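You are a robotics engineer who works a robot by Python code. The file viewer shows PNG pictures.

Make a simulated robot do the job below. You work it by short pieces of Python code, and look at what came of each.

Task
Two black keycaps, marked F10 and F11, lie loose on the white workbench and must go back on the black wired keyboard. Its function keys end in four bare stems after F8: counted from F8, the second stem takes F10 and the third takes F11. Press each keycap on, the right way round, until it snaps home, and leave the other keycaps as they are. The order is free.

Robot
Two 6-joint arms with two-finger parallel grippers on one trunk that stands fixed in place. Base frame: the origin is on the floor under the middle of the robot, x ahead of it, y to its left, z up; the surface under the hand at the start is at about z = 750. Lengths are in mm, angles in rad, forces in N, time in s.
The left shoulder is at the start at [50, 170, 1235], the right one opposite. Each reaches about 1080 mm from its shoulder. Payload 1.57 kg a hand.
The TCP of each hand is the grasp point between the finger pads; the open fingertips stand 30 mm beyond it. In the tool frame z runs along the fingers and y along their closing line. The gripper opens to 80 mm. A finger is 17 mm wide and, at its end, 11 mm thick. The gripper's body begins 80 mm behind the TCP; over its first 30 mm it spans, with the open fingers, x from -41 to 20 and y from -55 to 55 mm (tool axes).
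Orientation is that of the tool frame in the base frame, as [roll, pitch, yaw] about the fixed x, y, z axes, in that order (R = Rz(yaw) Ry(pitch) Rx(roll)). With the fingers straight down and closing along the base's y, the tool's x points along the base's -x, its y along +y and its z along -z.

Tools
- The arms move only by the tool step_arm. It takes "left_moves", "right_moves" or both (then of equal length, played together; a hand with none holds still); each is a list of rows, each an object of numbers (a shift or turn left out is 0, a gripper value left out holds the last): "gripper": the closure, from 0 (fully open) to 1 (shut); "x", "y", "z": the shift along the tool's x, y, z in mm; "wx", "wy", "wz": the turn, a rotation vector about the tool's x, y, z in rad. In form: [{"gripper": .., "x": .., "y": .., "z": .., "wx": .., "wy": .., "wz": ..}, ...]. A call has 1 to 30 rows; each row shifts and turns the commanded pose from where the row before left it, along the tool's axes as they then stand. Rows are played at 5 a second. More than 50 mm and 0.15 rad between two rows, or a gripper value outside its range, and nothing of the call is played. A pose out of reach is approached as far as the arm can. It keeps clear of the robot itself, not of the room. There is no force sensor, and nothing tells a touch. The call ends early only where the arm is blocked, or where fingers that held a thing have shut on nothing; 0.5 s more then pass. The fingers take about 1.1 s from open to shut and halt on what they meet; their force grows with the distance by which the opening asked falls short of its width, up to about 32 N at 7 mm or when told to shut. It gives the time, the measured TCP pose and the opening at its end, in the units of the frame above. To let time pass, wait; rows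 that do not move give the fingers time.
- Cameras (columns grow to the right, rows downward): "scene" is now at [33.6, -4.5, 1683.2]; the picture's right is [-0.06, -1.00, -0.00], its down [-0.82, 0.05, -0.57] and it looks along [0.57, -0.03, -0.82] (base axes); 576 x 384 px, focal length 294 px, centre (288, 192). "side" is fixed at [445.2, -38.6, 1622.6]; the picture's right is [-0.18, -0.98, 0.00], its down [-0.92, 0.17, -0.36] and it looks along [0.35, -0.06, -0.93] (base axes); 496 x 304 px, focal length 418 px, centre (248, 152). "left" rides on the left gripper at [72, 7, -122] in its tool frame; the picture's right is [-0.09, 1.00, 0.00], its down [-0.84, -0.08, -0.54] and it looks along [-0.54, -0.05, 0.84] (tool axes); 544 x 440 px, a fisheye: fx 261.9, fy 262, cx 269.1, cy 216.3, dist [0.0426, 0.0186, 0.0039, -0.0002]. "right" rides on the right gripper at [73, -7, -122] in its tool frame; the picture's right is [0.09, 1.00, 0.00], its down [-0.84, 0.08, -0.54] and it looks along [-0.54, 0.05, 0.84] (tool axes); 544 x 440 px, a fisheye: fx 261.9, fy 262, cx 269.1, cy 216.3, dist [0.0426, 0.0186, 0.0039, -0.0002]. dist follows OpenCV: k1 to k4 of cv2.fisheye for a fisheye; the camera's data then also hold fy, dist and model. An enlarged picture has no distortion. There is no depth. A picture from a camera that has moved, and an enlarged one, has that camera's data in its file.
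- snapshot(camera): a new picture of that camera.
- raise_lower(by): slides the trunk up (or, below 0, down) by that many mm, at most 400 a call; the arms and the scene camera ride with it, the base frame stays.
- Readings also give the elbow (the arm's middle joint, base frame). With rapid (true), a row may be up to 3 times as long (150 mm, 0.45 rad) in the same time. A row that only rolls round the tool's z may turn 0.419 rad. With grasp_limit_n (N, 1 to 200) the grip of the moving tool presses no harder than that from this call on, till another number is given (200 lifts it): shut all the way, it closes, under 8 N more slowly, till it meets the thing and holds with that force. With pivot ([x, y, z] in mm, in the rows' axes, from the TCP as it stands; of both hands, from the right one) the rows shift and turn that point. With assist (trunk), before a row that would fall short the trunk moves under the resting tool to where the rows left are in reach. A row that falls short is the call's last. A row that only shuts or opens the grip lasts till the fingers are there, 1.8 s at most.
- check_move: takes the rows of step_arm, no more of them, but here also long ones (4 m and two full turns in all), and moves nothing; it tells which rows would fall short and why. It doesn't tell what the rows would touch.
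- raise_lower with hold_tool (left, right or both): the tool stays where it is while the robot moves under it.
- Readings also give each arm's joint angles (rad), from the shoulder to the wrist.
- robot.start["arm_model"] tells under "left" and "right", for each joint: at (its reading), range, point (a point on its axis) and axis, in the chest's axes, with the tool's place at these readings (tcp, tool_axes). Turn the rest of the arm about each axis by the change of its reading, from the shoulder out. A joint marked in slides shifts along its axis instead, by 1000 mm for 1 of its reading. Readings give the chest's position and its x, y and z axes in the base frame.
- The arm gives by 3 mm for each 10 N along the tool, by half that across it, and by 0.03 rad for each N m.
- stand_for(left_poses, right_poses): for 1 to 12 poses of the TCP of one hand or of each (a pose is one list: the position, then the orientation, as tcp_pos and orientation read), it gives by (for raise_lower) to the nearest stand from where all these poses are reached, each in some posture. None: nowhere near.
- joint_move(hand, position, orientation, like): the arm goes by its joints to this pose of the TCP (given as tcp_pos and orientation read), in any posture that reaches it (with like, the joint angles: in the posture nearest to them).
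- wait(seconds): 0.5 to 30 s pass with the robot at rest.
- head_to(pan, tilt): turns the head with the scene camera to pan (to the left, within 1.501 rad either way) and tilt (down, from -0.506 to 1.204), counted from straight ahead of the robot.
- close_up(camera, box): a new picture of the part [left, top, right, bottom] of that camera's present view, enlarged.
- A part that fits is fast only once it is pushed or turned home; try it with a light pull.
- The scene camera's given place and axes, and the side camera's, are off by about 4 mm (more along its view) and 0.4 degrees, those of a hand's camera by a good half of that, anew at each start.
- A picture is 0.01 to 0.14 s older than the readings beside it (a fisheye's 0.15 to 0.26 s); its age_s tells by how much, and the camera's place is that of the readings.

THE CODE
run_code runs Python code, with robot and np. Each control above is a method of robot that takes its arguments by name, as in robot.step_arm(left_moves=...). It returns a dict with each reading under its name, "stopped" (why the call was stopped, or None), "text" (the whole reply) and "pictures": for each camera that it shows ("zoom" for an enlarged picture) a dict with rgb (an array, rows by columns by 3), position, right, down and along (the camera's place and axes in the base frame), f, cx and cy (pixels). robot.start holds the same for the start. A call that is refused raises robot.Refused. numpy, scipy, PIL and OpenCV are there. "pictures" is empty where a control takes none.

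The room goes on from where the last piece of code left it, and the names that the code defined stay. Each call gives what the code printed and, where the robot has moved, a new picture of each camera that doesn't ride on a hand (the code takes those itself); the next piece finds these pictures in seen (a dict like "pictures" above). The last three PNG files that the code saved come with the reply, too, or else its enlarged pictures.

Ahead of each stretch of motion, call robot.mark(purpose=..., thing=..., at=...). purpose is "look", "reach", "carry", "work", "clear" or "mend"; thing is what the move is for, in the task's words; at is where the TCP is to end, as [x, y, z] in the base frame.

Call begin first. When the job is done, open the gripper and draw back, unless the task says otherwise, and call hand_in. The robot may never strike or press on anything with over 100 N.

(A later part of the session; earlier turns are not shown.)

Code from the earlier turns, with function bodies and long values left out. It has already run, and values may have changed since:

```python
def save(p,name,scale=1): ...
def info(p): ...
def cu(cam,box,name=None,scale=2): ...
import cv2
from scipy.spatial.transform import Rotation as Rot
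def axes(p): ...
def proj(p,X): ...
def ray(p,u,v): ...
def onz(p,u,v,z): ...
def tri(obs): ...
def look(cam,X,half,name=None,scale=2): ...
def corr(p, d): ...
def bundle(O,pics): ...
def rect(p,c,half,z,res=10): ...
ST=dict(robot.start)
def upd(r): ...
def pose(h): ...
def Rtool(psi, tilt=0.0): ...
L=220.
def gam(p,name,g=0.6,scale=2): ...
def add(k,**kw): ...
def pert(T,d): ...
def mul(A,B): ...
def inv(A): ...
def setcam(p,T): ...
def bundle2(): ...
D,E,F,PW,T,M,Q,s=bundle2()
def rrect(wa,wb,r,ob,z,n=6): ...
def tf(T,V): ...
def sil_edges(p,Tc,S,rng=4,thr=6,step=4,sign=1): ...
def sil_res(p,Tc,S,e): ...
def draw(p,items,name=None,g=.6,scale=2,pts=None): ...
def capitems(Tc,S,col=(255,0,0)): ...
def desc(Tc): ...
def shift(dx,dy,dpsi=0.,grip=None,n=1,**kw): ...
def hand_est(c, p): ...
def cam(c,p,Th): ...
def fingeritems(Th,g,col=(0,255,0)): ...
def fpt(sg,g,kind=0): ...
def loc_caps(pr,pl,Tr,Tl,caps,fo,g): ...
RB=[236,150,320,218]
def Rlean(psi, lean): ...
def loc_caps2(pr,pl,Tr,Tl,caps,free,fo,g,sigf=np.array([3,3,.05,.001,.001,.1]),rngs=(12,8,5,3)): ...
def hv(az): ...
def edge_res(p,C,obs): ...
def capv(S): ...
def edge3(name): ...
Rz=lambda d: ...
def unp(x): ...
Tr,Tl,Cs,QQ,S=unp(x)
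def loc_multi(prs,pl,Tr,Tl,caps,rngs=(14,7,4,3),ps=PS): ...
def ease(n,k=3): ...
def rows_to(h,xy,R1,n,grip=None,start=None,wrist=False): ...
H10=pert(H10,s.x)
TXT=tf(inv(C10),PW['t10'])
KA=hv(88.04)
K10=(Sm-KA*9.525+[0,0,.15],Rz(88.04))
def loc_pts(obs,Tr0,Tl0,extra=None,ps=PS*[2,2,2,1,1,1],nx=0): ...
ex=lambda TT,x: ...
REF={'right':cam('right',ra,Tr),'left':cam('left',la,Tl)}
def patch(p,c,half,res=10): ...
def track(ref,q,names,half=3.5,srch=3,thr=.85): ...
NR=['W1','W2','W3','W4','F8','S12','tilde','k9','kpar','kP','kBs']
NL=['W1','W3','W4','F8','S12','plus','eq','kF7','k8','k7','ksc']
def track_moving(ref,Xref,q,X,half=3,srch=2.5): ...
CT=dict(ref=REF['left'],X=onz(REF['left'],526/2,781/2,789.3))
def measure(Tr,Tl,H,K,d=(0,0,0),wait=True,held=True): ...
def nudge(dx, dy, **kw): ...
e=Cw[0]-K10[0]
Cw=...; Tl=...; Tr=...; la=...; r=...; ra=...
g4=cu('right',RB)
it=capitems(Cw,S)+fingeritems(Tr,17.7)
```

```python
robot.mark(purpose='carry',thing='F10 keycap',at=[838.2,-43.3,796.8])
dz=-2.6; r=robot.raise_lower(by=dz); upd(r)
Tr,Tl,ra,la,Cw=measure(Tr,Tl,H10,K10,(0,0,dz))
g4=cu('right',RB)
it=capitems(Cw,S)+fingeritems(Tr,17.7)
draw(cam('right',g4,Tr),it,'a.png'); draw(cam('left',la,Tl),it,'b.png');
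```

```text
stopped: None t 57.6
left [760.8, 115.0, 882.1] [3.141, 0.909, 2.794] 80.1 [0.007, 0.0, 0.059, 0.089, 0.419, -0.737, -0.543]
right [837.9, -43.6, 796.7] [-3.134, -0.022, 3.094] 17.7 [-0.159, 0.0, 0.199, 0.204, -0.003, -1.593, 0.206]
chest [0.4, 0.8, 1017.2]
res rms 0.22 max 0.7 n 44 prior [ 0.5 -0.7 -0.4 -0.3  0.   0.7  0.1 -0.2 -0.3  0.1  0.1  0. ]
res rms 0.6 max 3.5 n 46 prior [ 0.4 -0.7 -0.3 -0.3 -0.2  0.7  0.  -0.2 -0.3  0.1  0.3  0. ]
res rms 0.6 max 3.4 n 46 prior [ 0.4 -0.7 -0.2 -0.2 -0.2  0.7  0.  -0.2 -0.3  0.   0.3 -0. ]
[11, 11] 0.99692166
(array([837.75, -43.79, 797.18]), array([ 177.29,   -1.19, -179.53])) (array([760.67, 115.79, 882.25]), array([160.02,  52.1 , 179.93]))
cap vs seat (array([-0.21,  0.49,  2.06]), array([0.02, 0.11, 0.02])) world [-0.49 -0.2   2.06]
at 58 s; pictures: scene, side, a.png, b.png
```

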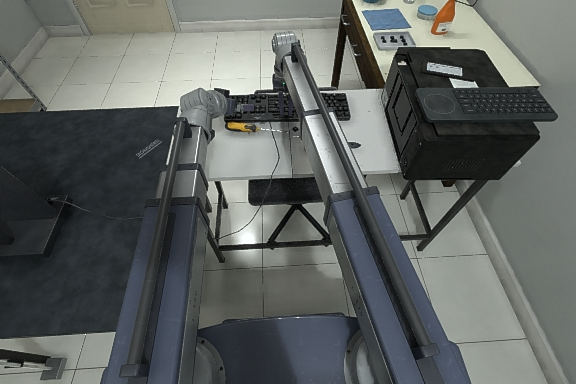

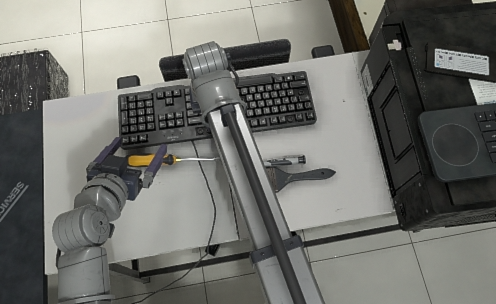

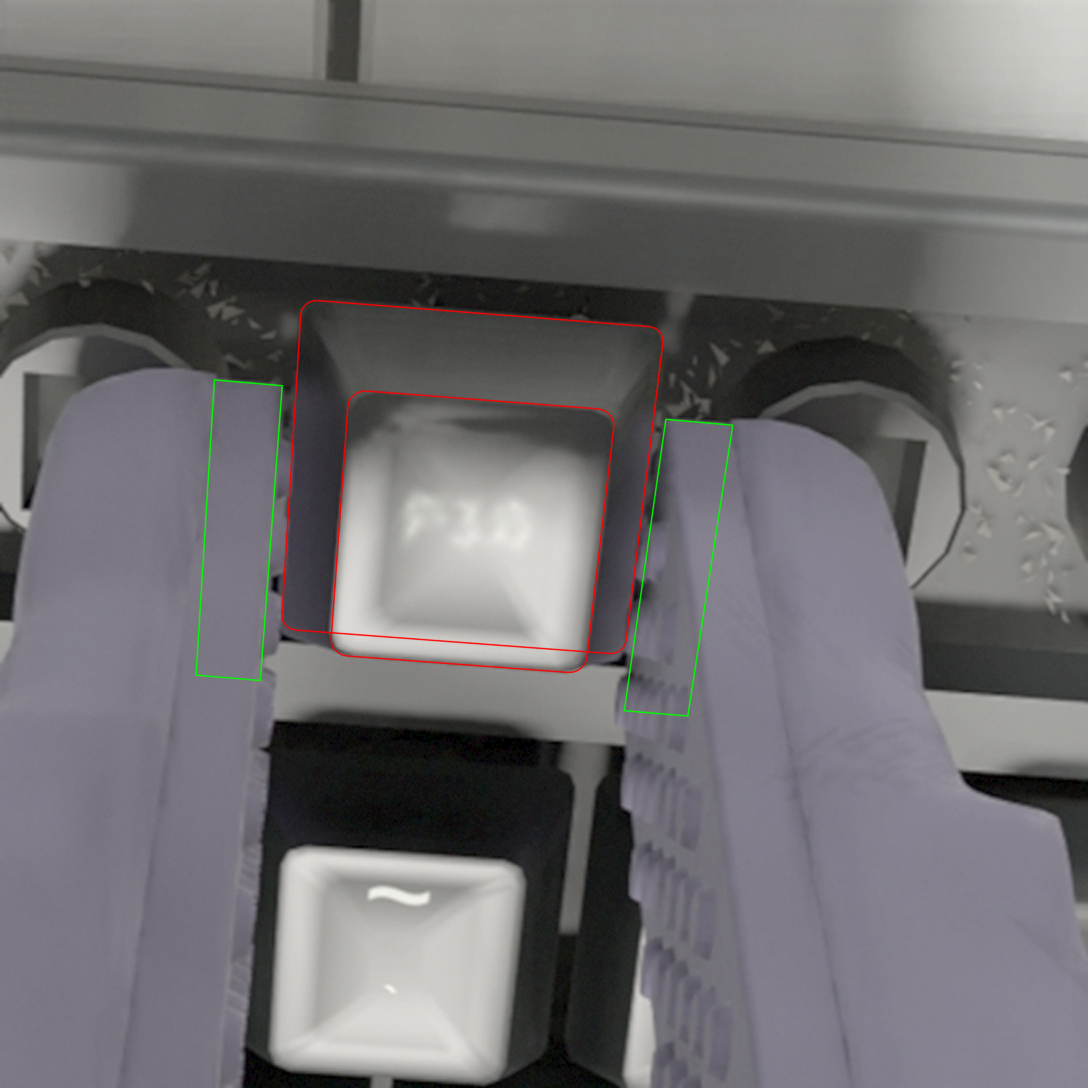

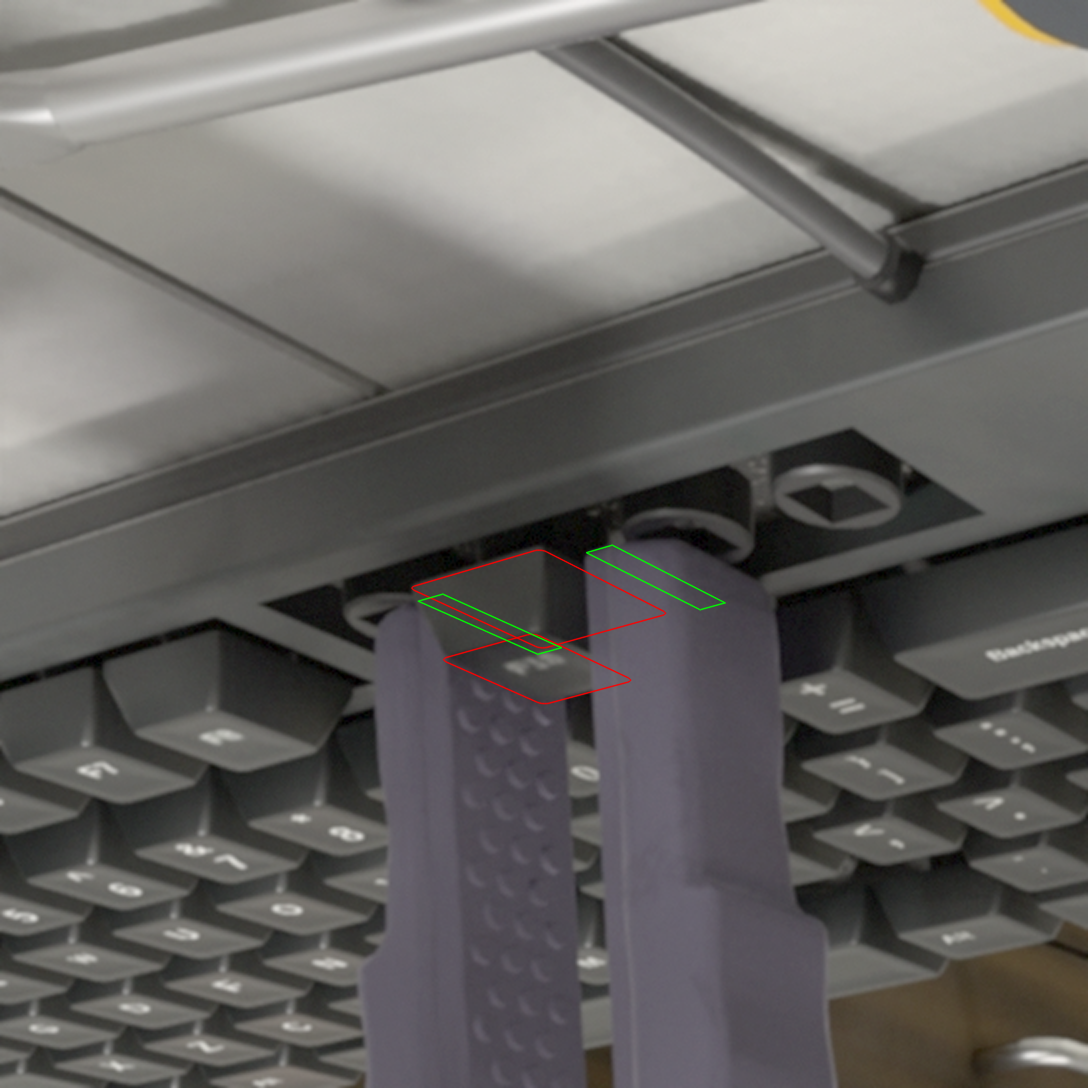

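```python
robot.mark(purpose='clear',thing='F10 keycap',at=[837.8,-43.8,797.2])
r=robot.step_arm(right_moves=[{'gripper':1-22/80}]); upd(r)
Tr,Tl,ra,la,Cw=measure(Tr,Tl,H10,K10,held=False)
g4=cu('right',RB); l4=look('left',[833,-43,772],24)
it=capitems(K10,S)
draw(cam('right',g4,Tr),it,'a.png'); draw(cam('left',l4,Tl),it,'b.png',g=.5);
```

```text
stopped: None t 59.0
left [760.8, 115.0, 882.2] [3.141, 0.909, 2.794] 80.1 [0.007, 0.0, 0.059, 0.089, 0.419, -0.737, -0.545]
right [838.0, -43.5, 796.8] [-3.134, -0.022, 3.094] 21.7 [-0.161, 0.0, 0.199, 0.204, -0.003, -1.593, 0.206]
chest [0.4, 0.7, 1017.3]
res rms 0.25 max 0.7 n 44 prior [-0.  -0.4 -0.2 -0.1  0.   0.1 -0.1 -0.6  0.3 -0.1  0.1 -0.4]
res rms 0.24 max 0.8 n 44 prior [-0.  -0.4 -0.2 -0.   0.   0.1 -0.1 -0.6  0.3 -0.2  0.  -0.4]
res rms 0.24 max 0.8 n 44 prior [-0.  -0.4 -0.2 -0.   0.   0.1 -0.1 -0.6  0.3 -0.2  0.  -0.4]
[11, 11] 
(array([837.74, -44.32, 797.4 ]), array([ 177.34,   -1.24, -179.51])) (array([760.69, 114.97, 882.1 ]), array([160.06,  52.11, 179.95]))
cap vs seat (array([-0.75,  0.49,  2.29]), array([0.07, 0.13, 0.06])) world [-0.52 -0.74  2.29]
at 60 s; pictures: scene, side, a.png, b.png
```

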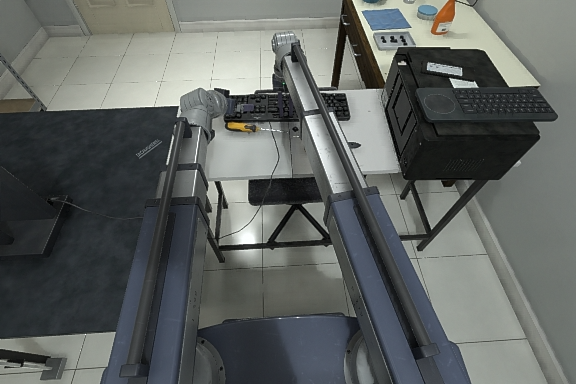

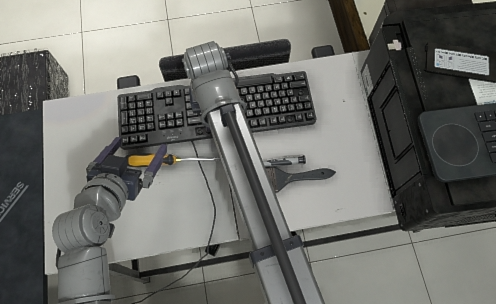

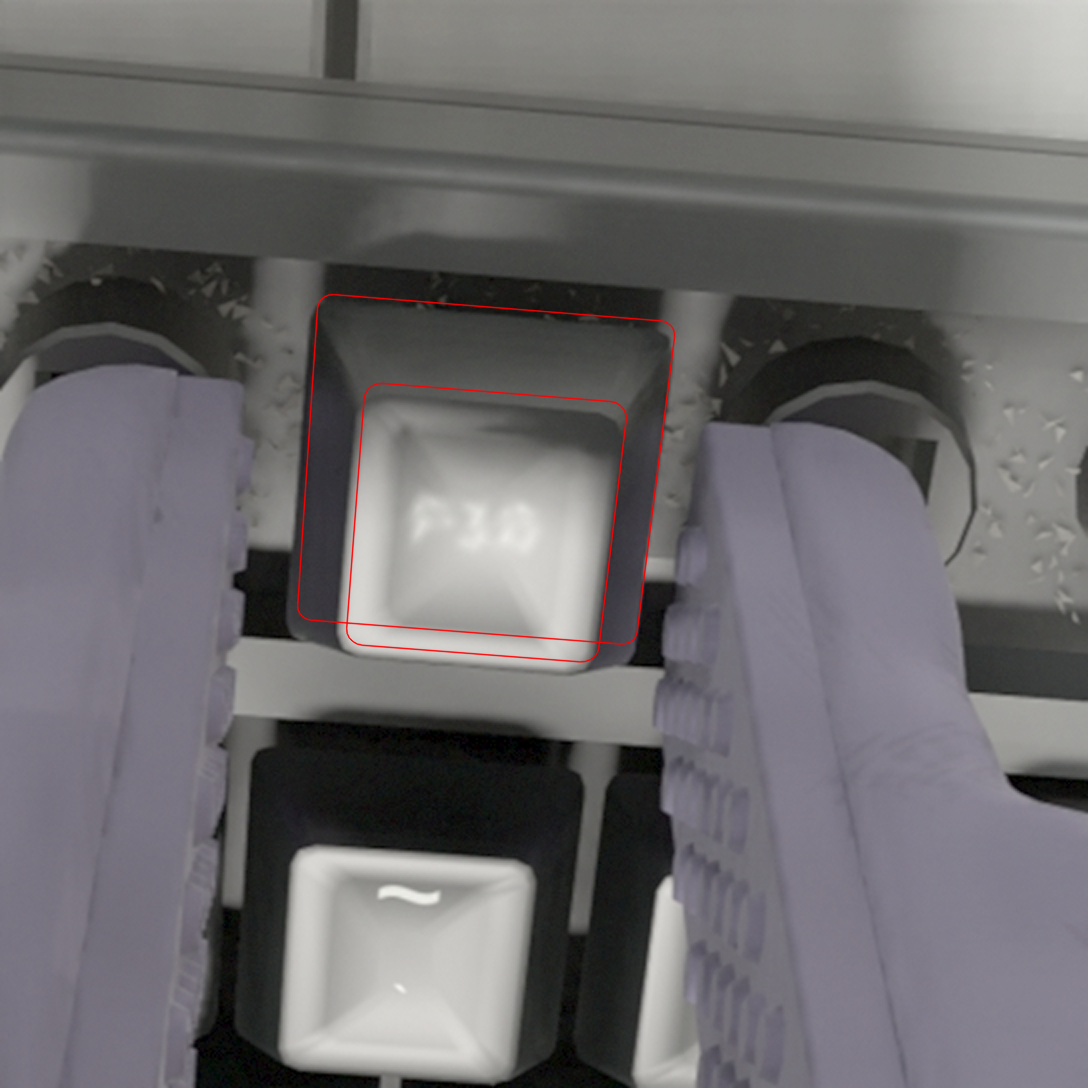

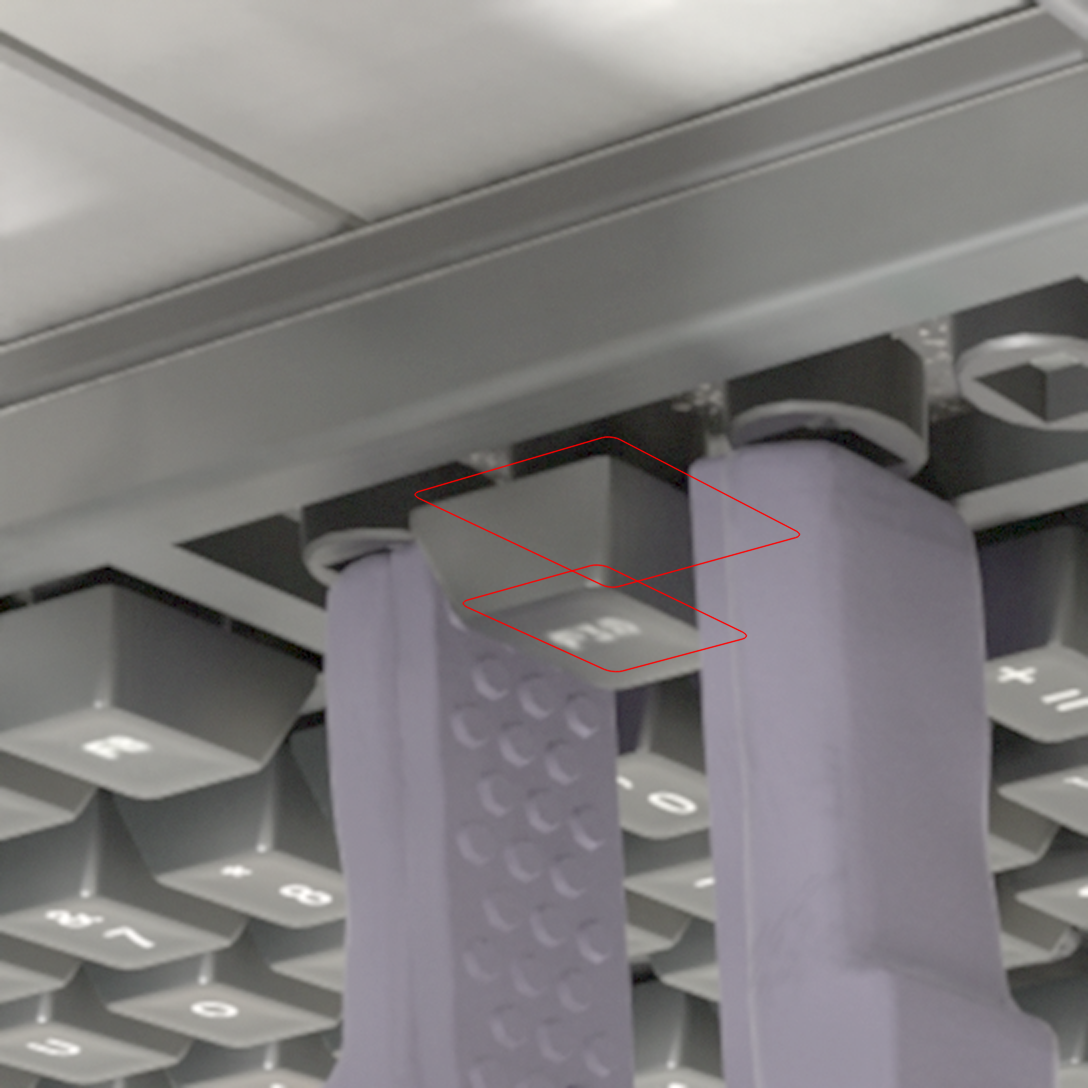

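```python
X=tri([(cam('right',g4,Tr),476/2,523/2),(cam('left',l4,Tl),594/2,634/2)]); print('loose offset',tf(inv(K10),X[0])-TXT,X[1])
robot.mark(purpose='reach',thing='F10 keycap',at=[832.7,-43.7,809])
r=robot.raise_lower(by=12); upd(r)
st=(Tr[0]+[0,0,12],Tr[1])
rr,pr=rows_to('right',[832.7,-43.7],Rtool(178.0),4,grip=1.0,start=st)
r=robot.step_arm(right_moves=rr,grasp_limit_n=10); upd(r)
Tr,Tl,ra,la,Cw=measure(Tr,Tl,H10,K10,d=pr-Tr[0],held=False)
print('tip',tf(mul(inv(K10),Tr),np.array([0,0,F[0]])), 'R-L',Tr[0][2]-Tl[0][2])
it=capitems(K10,S)+fingeritems(Tr,0)
draw(cam('right',ra,Tr),it,'a.png'); draw(cam('left',la,Tl),it,'b.png',g=.5);
```

```text
loose offset [-0.33  0.23  1.42] [np.float64(0.03785409736839148), np.float64(0.037854097368550686)]
stopped: None t 60.4
left [762.3, 114.6, 893.6] [3.141, 0.909, 2.794] 80.1 [0.007, 0.0, 0.059, 0.089, 0.419, -0.737, -0.543]
right [838.6, -43.3, 807.6] [-3.134, -0.022, 3.094] 21.7 [-0.161, 0.0, 0.199, 0.204, -0.003, -1.595, 0.206]
chest [1.1, 0.1, 1027.8]
lowest tip 779.3377407382219 max turn 0.008622523778251177
stopped: None t 61.7
left [761.9, 114.8, 893.8] [3.139, 0.908, 2.793] 80.1 [0.007, 0.0, 0.059, 0.089, 0.417, -0.738, -0.543]
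right [832.9, -41.4, 808.2] [-3.14, -0.003, 3.107] 3.8 [-0.162, 0.0, 0.194, 0.199, -0.002, -1.573, 0.195]
chest [-0.1, 0.4, 1030.2]
res rms 0.17 max 0.6 n 42 prior [-0.2  0.5  0.1  0.1 -0.1 -0.1  0.  -0.1 -0.1 -0.1 -0.1 -1. ]
res rms 0.17 max 0.6 n 42 prior [-0.2  0.5  0.1  0.1 -0.1 -0.1  0.  -0.1 -0.1 -0.2 -0.1 -1. ]
res rms 0.17 max 0.6 n 42 prior [-0.2  0.5  0.1  0.1 -0.1 -0.1  0.  -0.1 -0.1 -0.2 -0.1 -1. ]
[10, 11] 
(array([832.97, -43.16, 809.21]), array([ 177.99,   -0.05, -179.93])) (array([760.54, 114.89, 894.08]), array([160.06,  52.04, 179.92]))
cap vs seat (array([ 0.39,  4.72, 14.  ]), array([ 0.71, -0.27, -1.12])) world [-4.7   0.55 14.  ]
tip [ 0.38  0.02 12.38] R-L -84.87184262397534
at 62 s; pictures: scene, side, a.png, b.png
```

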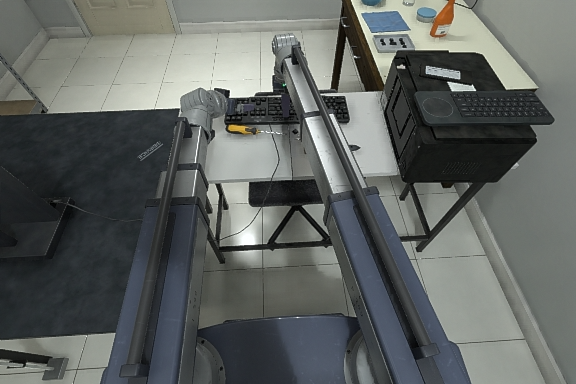

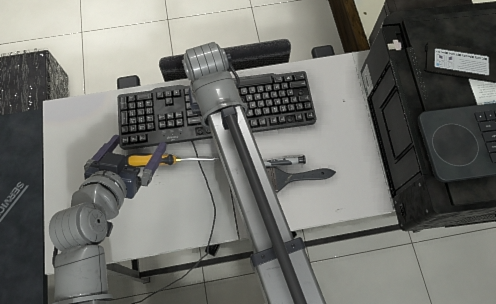

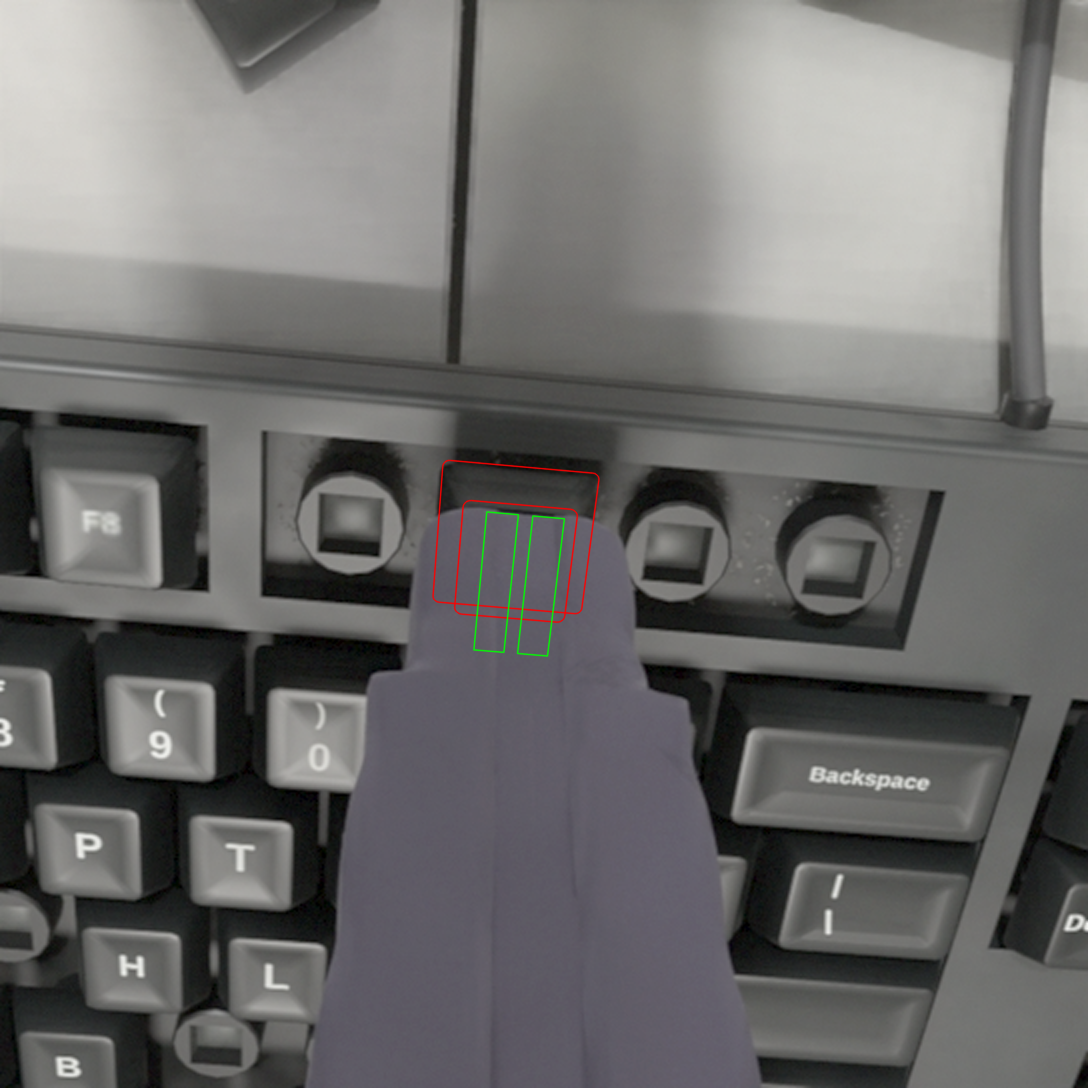

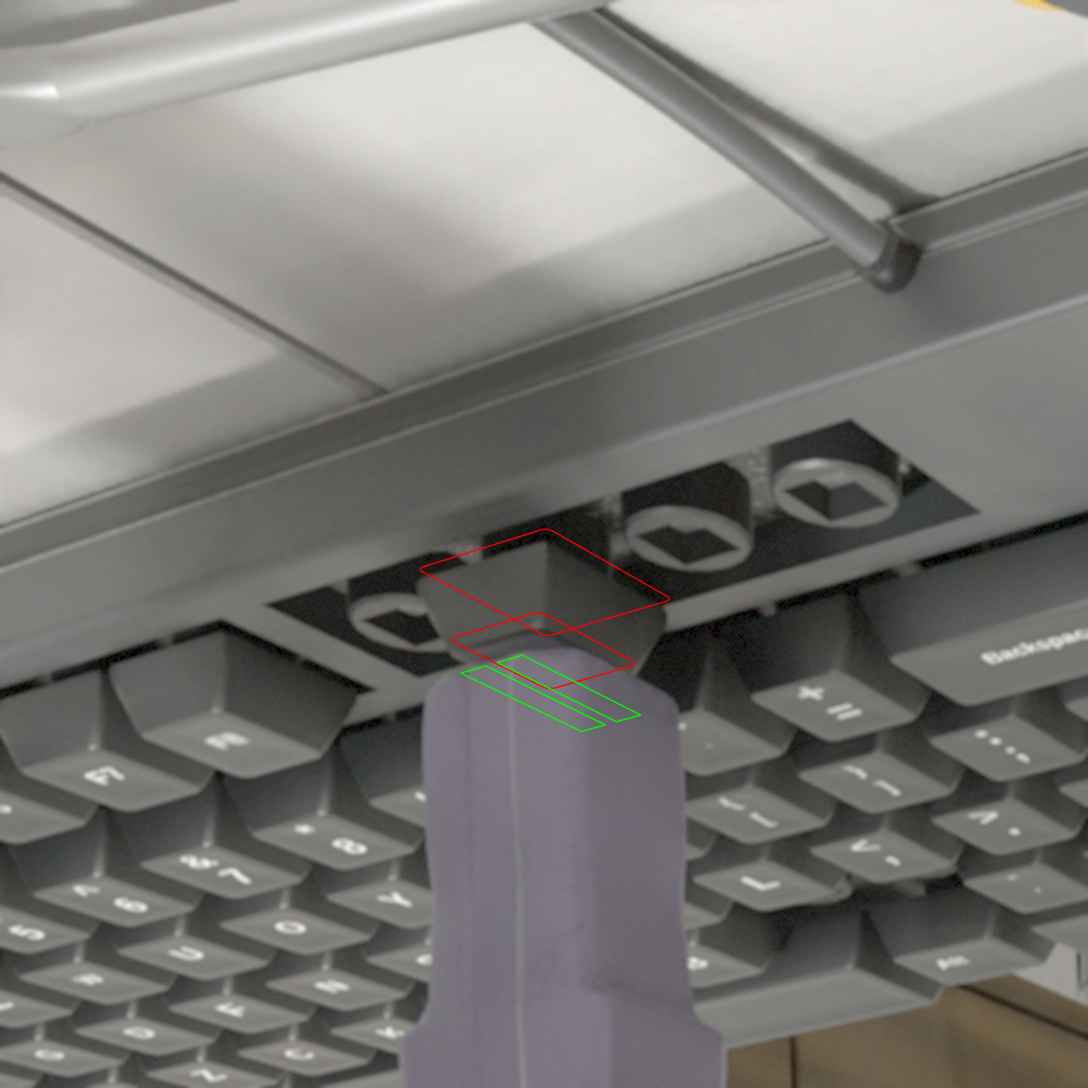

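```python
robot.mark(purpose='work',thing='F10 keycap',at=[832.9,-43.3,803])
r=robot.raise_lower(by=-8); upd(r)
Tr,Tl,ra,la,Cw=measure((Tr[0]+[0,0,2],Tr[1]),Tl,H10,K10,d=(0,0,-8),held=False)
print('tip',tf(mul(inv(K10),Tr),np.array([0,0,F[0]])), 'R-L',Tr[0][2]-Tl[0][2])
l4=look('left',[833,-43,772],24)
it=capitems(K10,S)+fingeritems(Tr,0)
draw(cam('right',ra,Tr),it,'a.png'); draw(cam('left',l4,Tl),it,'b.png',g=.5);
```

```text
stopped: None t 62.9
left [759.7, 114.6, 886.0] [3.138, 0.91, 2.792] 80.1 [0.007, 0.0, 0.059, 0.089, 0.419, -0.737, -0.543]
right [831.2, -42.0, 801.2] [-3.14, -0.001, 3.107] 0.0 [-0.162, 0.0, 0.194, 0.199, -0.002, -1.571, 0.195]
chest [1.1, 0.8, 1022.3]
res rms 0.24 max 0.9 n 42 prior [ 0.5  0.3  1.1  0.1 -0.  -0.1 -0.   0.2 -0.5 -0.   0.1 -0.1]
res rms 0.23 max 0.9 n 42 prior [ 0.5  0.3  1.1  0.1 -0.  -0.1 -0.   0.2 -0.5 -0.1  0.1 -0.1]
res rms 0.23 max 0.9 n 42 prior [ 0.5  0.3  1.1  0.1 -0.  -0.1 -0.   0.2 -0.5 -0.   0.1 -0.1]
[10, 11] 
(array([832.42, -42.77, 801.91]), array([178.03,   0.01, 179.98])) (array([760.18, 115.23, 886.49]), array([160.07,  52.18, 179.92]))
cap vs seat (array([0.79, 5.24, 6.69]), array([ 0.76, -0.36, -1.19])) world [-5.21  0.97  6.69]
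tip [0.79 0.54 5.08] R-L -84.57595896860425
at 63 s; pictures: scene, side, a.png, b.png
```

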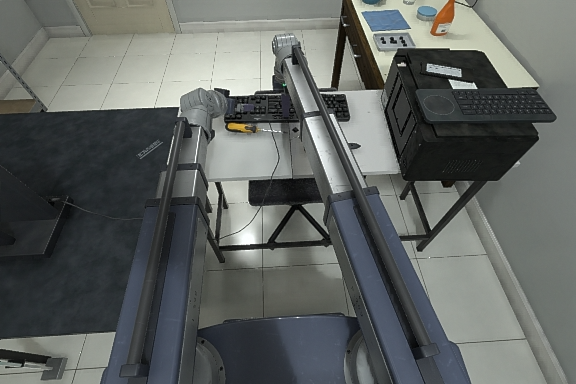

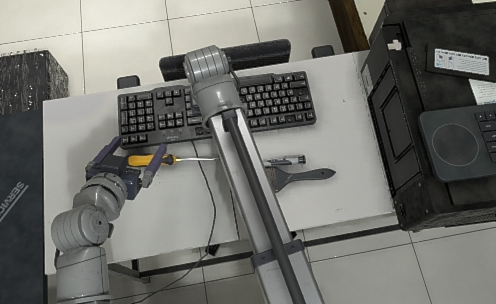

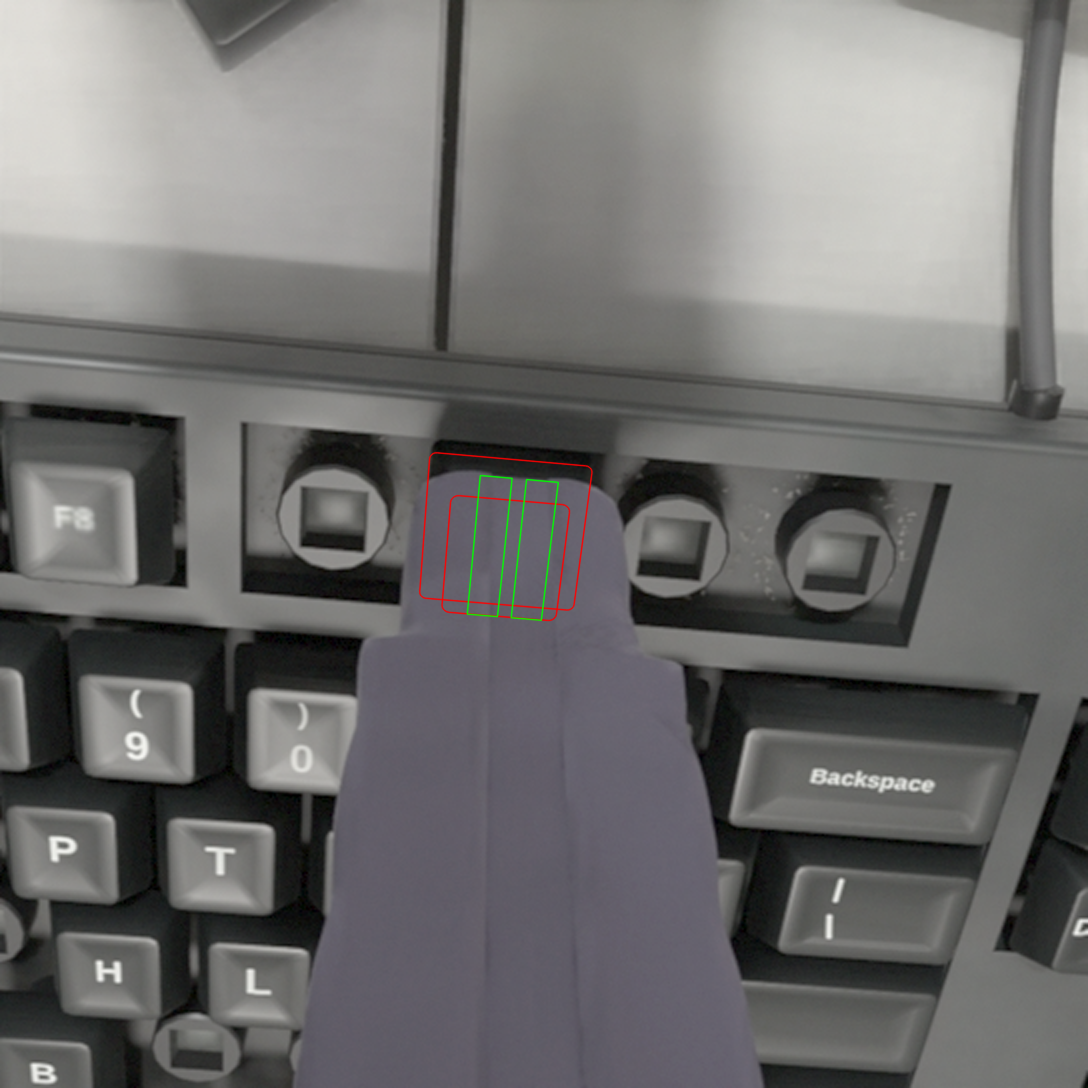

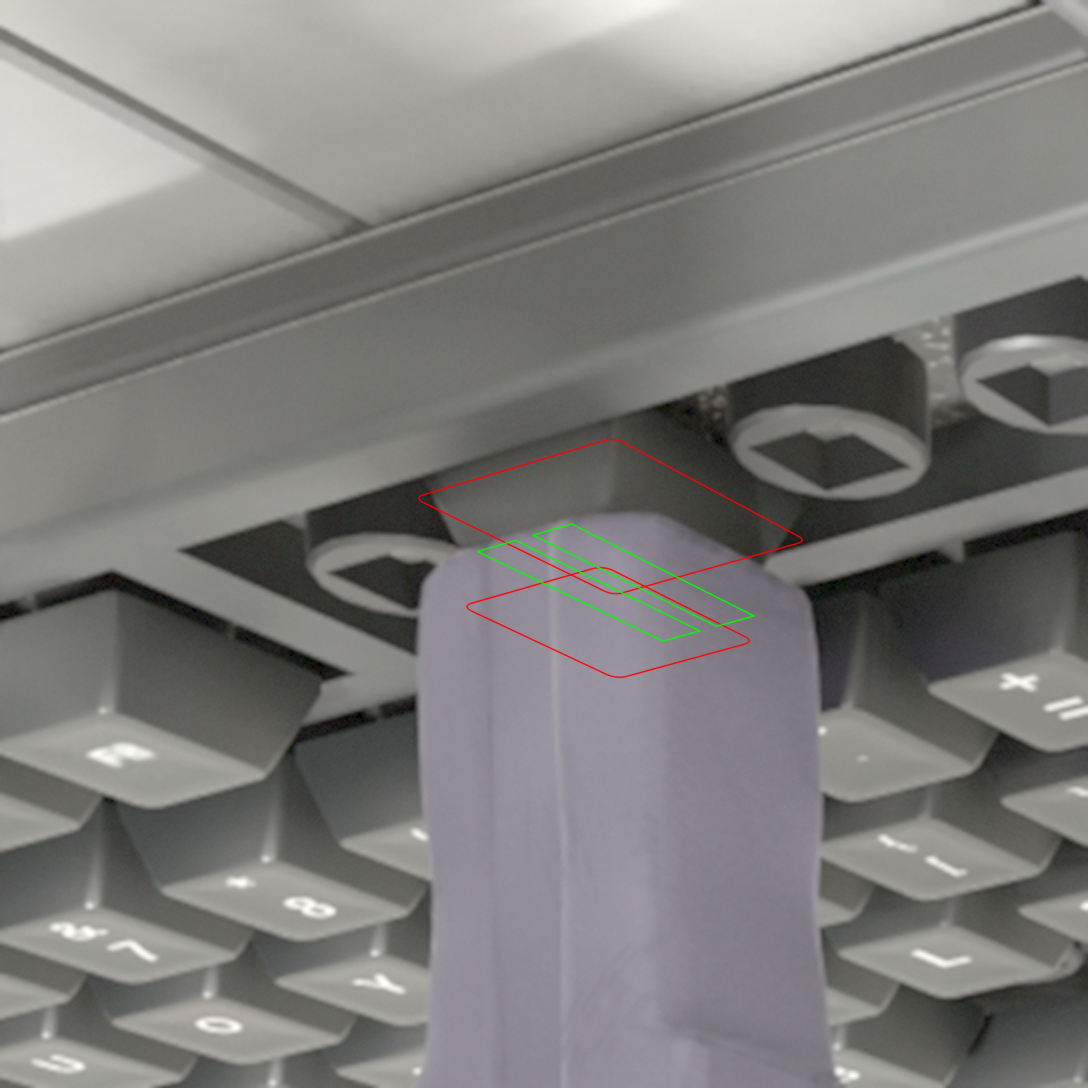

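```python
robot.mark(purpose='work',thing='F10 keycap',at=[832.6,-43,799])
r=robot.raise_lower(by=-5); upd(r)
Tr,Tl,ra,la,Cw=measure((Tr[0]+[0,0,2],Tr[1]),Tl,H10,K10,d=(0,0,-5),held=False)
print('tip',tf(mul(inv(K10),Tr),np.array([0,0,F[0]])), 'R-L',Tr[0][2]-Tl[0][2])
l4=look('left',[833,-43,772],24)
it=capitems(K10,S)+fingeritems(Tr,0)
draw(cam('right',ra,Tr),it,'a.png'); draw(cam('left',l4,Tl),it,'b.png',g=.5);
```

```text
stopped: the arm was blocked; the commanded pose is now the measured one t 64.4
left [758.3, 115.0, 885.1] [3.139, 0.911, 2.792] 80.1 [0.007, 0.0, 0.059, 0.089, 0.419, -0.738, -0.543]
right [832.1, -42.9, 801.6] [-3.141, 0.017, 3.106] 0.0 [-0.162, 0.0, 0.194, 0.199, -0.003, -1.559, 0.195]
chest [-2.8, 0.6, 1017.8]
res rms 0.32 max 1.2 n 20 prior [ 0.4  0.1 -2.   0.   0.  -0.1  0.   0.   0.   0.   0.   0. ]
res rms 0.35 max 1.2 n 20 prior [ 0.4  0.1 -2.   0.   0.  -0.2  0.   0.   0.   0.   0.   0. ]
res rms 0.35 max 1.2 n 20 prior [ 0.4  0.1 -2.   0.   0.  -0.2  0.   0.   0.   0.   0.   0. ]
[10, 0] 
(array([831.91, -42.59, 801.34]), array([ 178.01,    0.91, -179.9 ])) (array([760.18, 115.23, 881.49]), array([159.97,  52.27, 179.85]))
cap vs seat (array([0.9 , 5.32, 6.06]), array([ 0.74, -0.22, -2.09])) world [-5.29  1.08  6.06]
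tip [0.88 0.6  4.52] R-L -80.1443853606612
at 65 s; pictures: scene, side, a.png, b.png
```

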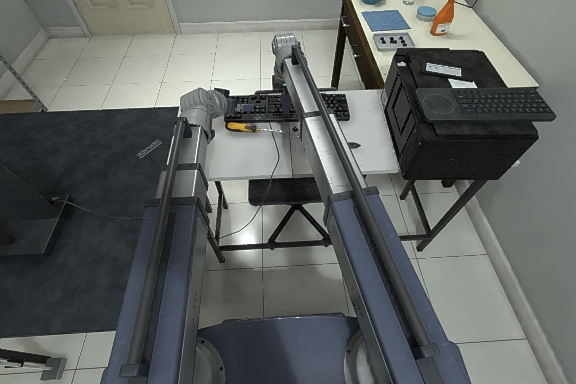

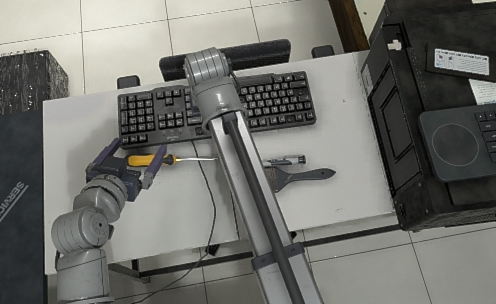

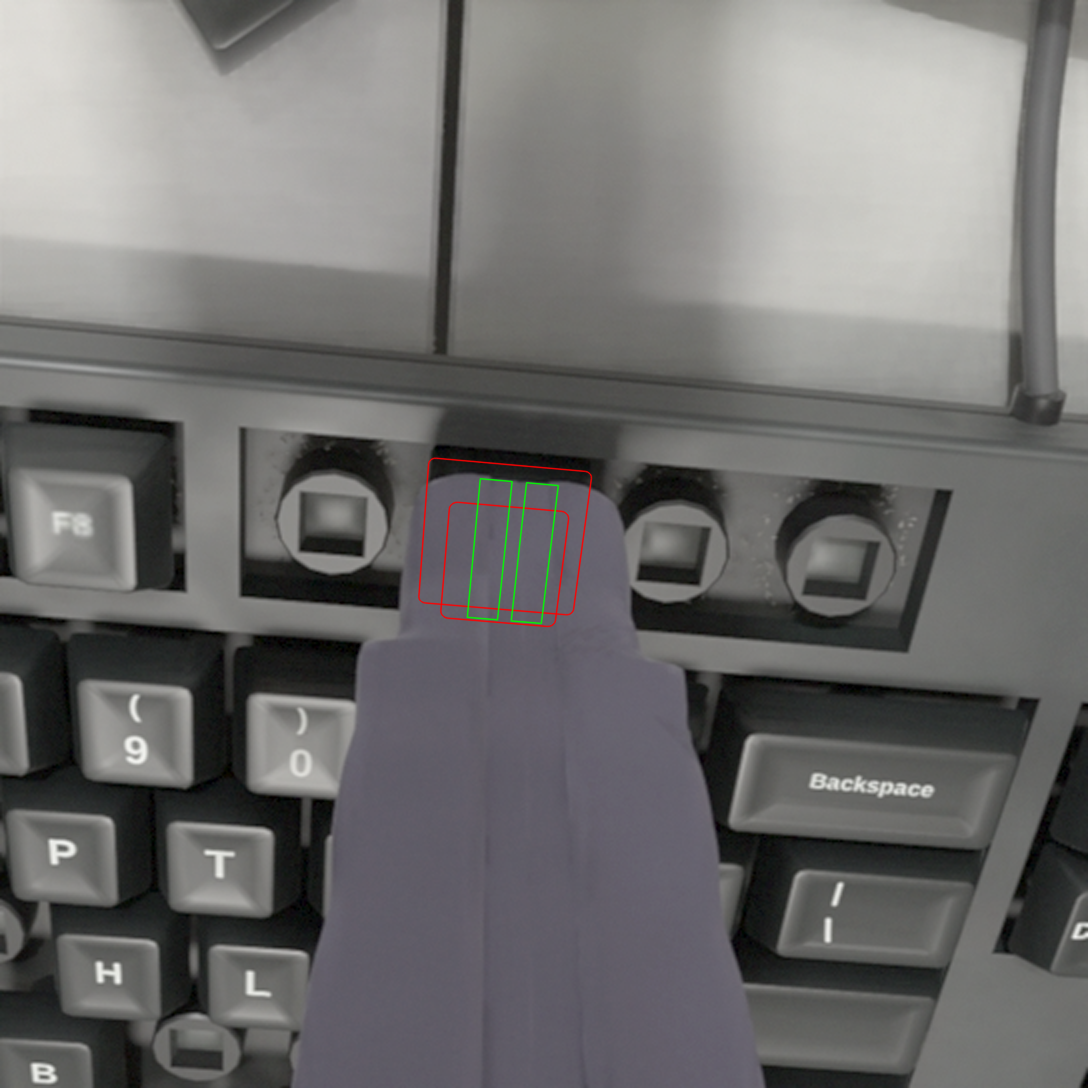

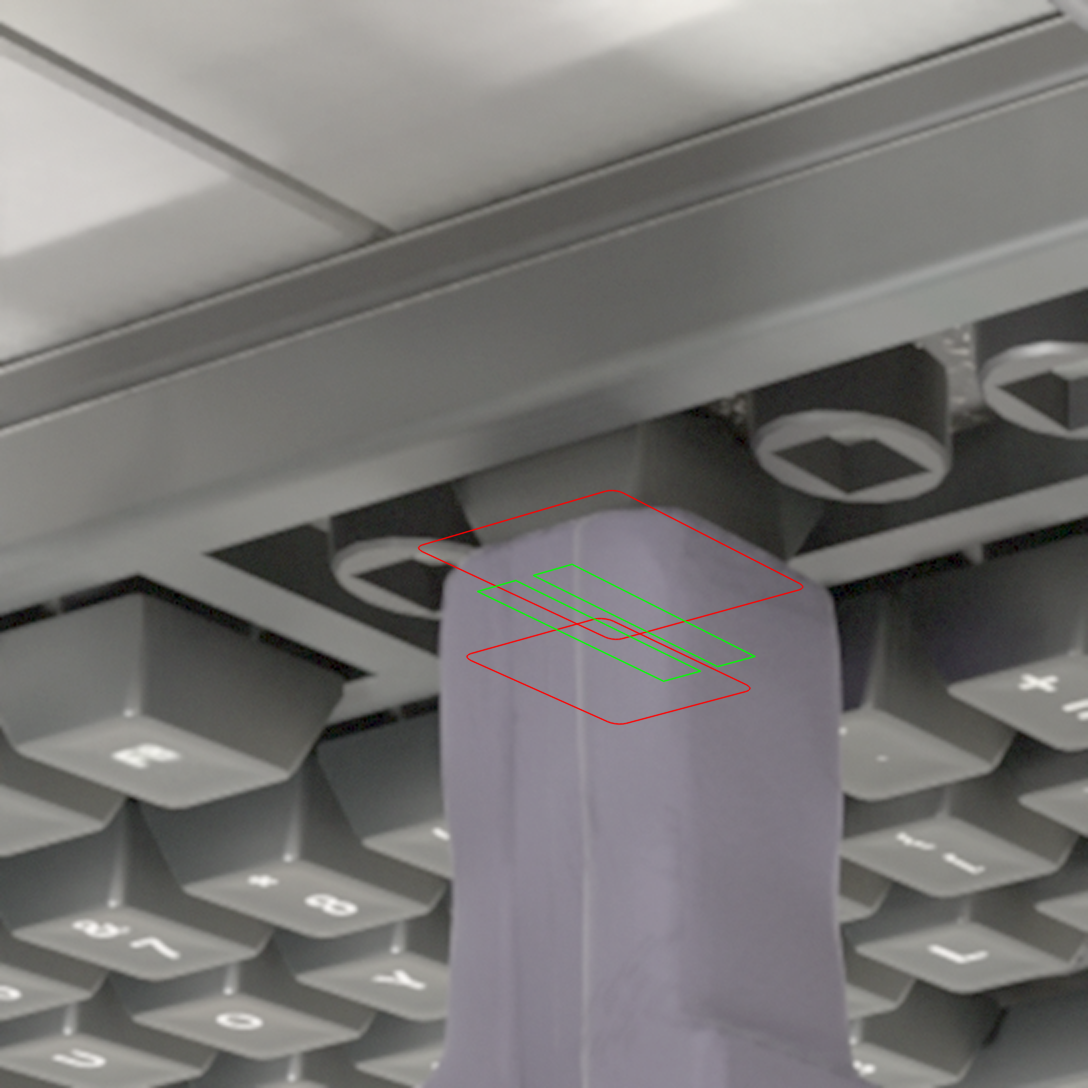

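```python
print(r['text'])
robot.mark(purpose='clear',thing='F10 keycap',at=[835,-43,817])
r=robot.raise_lower(by=20); upd(r)
robot.wait(seconds=0.5)
def fresh():
    a=robot.snapshot(camera='right')['pictures']['right']; b=robot.snapshot(camera='left')['pictures']['left']
    return hand_est('right',a),hand_est('left',b)
Tr,Tl=fresh()
Tr,Tl,ra,la,Cw=measure(Tr,Tl,H10,K10,held=False,wait=False)
g4=cu('right',RB); l4=look('left',[833,-50,772],28)
KF8=(K10[0]-KA*45.72,K10[1])
it=capitems(K10,S)+capitems(KF8,S)
draw(cam('right',g4,Tr),it,'a.png'); draw(cam('left',l4,Tl),it,'b.png',g=.5);
```

```text
t: 64.4
left_tcp_pos: [758.3, 115.0, 885.1]
left_orientation: [3.139, 0.911, 2.792]
left_grip_width: 80.1
left_joint angles: [0.007, 0.0, 0.059, 0.089, 0.419, -0.738, -0.543]
left_elbow: [495.8, 172.8, 1016.7]
right_tcp_pos: [832.1, -42.9, 801.6]
right_orientation: [-3.141, 0.017, 3.106]
right_grip_width: 0.0
right_joint angles: [-0.162, 0.0, 0.194, 0.199, -0.003, -1.559, 0.195]
right_elbow: [733.3, -56.9, 1019.1]
trunk travel left (down, up): [-523.0, 447.0]
chest position: [-2.8, 0.6, 1017.8]
chest axes: [[1.0, -0.0001, 0.0031], [0.0001, 1.0, -0.0004], [-0.0031, 0.0004, 1.0]]
head pan, tilt: [-0.058, 0.967]
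stopped: the arm was blocked; the commanded pose is now the measured one
stopped: None t 65.9
left [760.4, 114.0, 902.5] [3.139, 0.911, 2.793] 80.1 [0.007, 0.0, 0.059, 0.089, 0.419, -0.737, -0.543]
right [836.5, -42.8, 817.2] [3.141, 0.009, 3.105] 0.0 [-0.161, 0.0, 0.194, 0.199, -0.002, -1.562, 0.195]
chest [1.6, 0.4, 1037.1]
res rms 0.14 max 0.3 n 42 prior [ 1.2 -0.5 -0.5  0.2  0.  -0.5  0.2  0.2  0.3  0.1  0.2  0.1]
res rms 0.14 max 0.3 n 42 prior [ 1.2 -0.5 -0.5  0.2 -0.  -0.5  0.2  0.2  0.2  0.1  0.2  0.1]
res rms 0.14 max 0.3 n 42 prior [ 1.2 -0.5 -0.5  0.2 -0.  -0.5  0.2  0.2  0.2  0.1  0.2  0.1]
[10, 11] 
(array([835.32, -43.27, 817.38]), array([177.99,   0.56, 179.98])) (array([760.37, 114.62, 902.25]), array([160.06,  52.1 , 179.88]))
cap vs seat (array([ 0.4 ,  2.05, 22.11]), array([ 0.72, -0.35, -1.74])) world [-2.04  0.47 22.11]
at 66 s; pictures: scene, side, a.png, b.png
```

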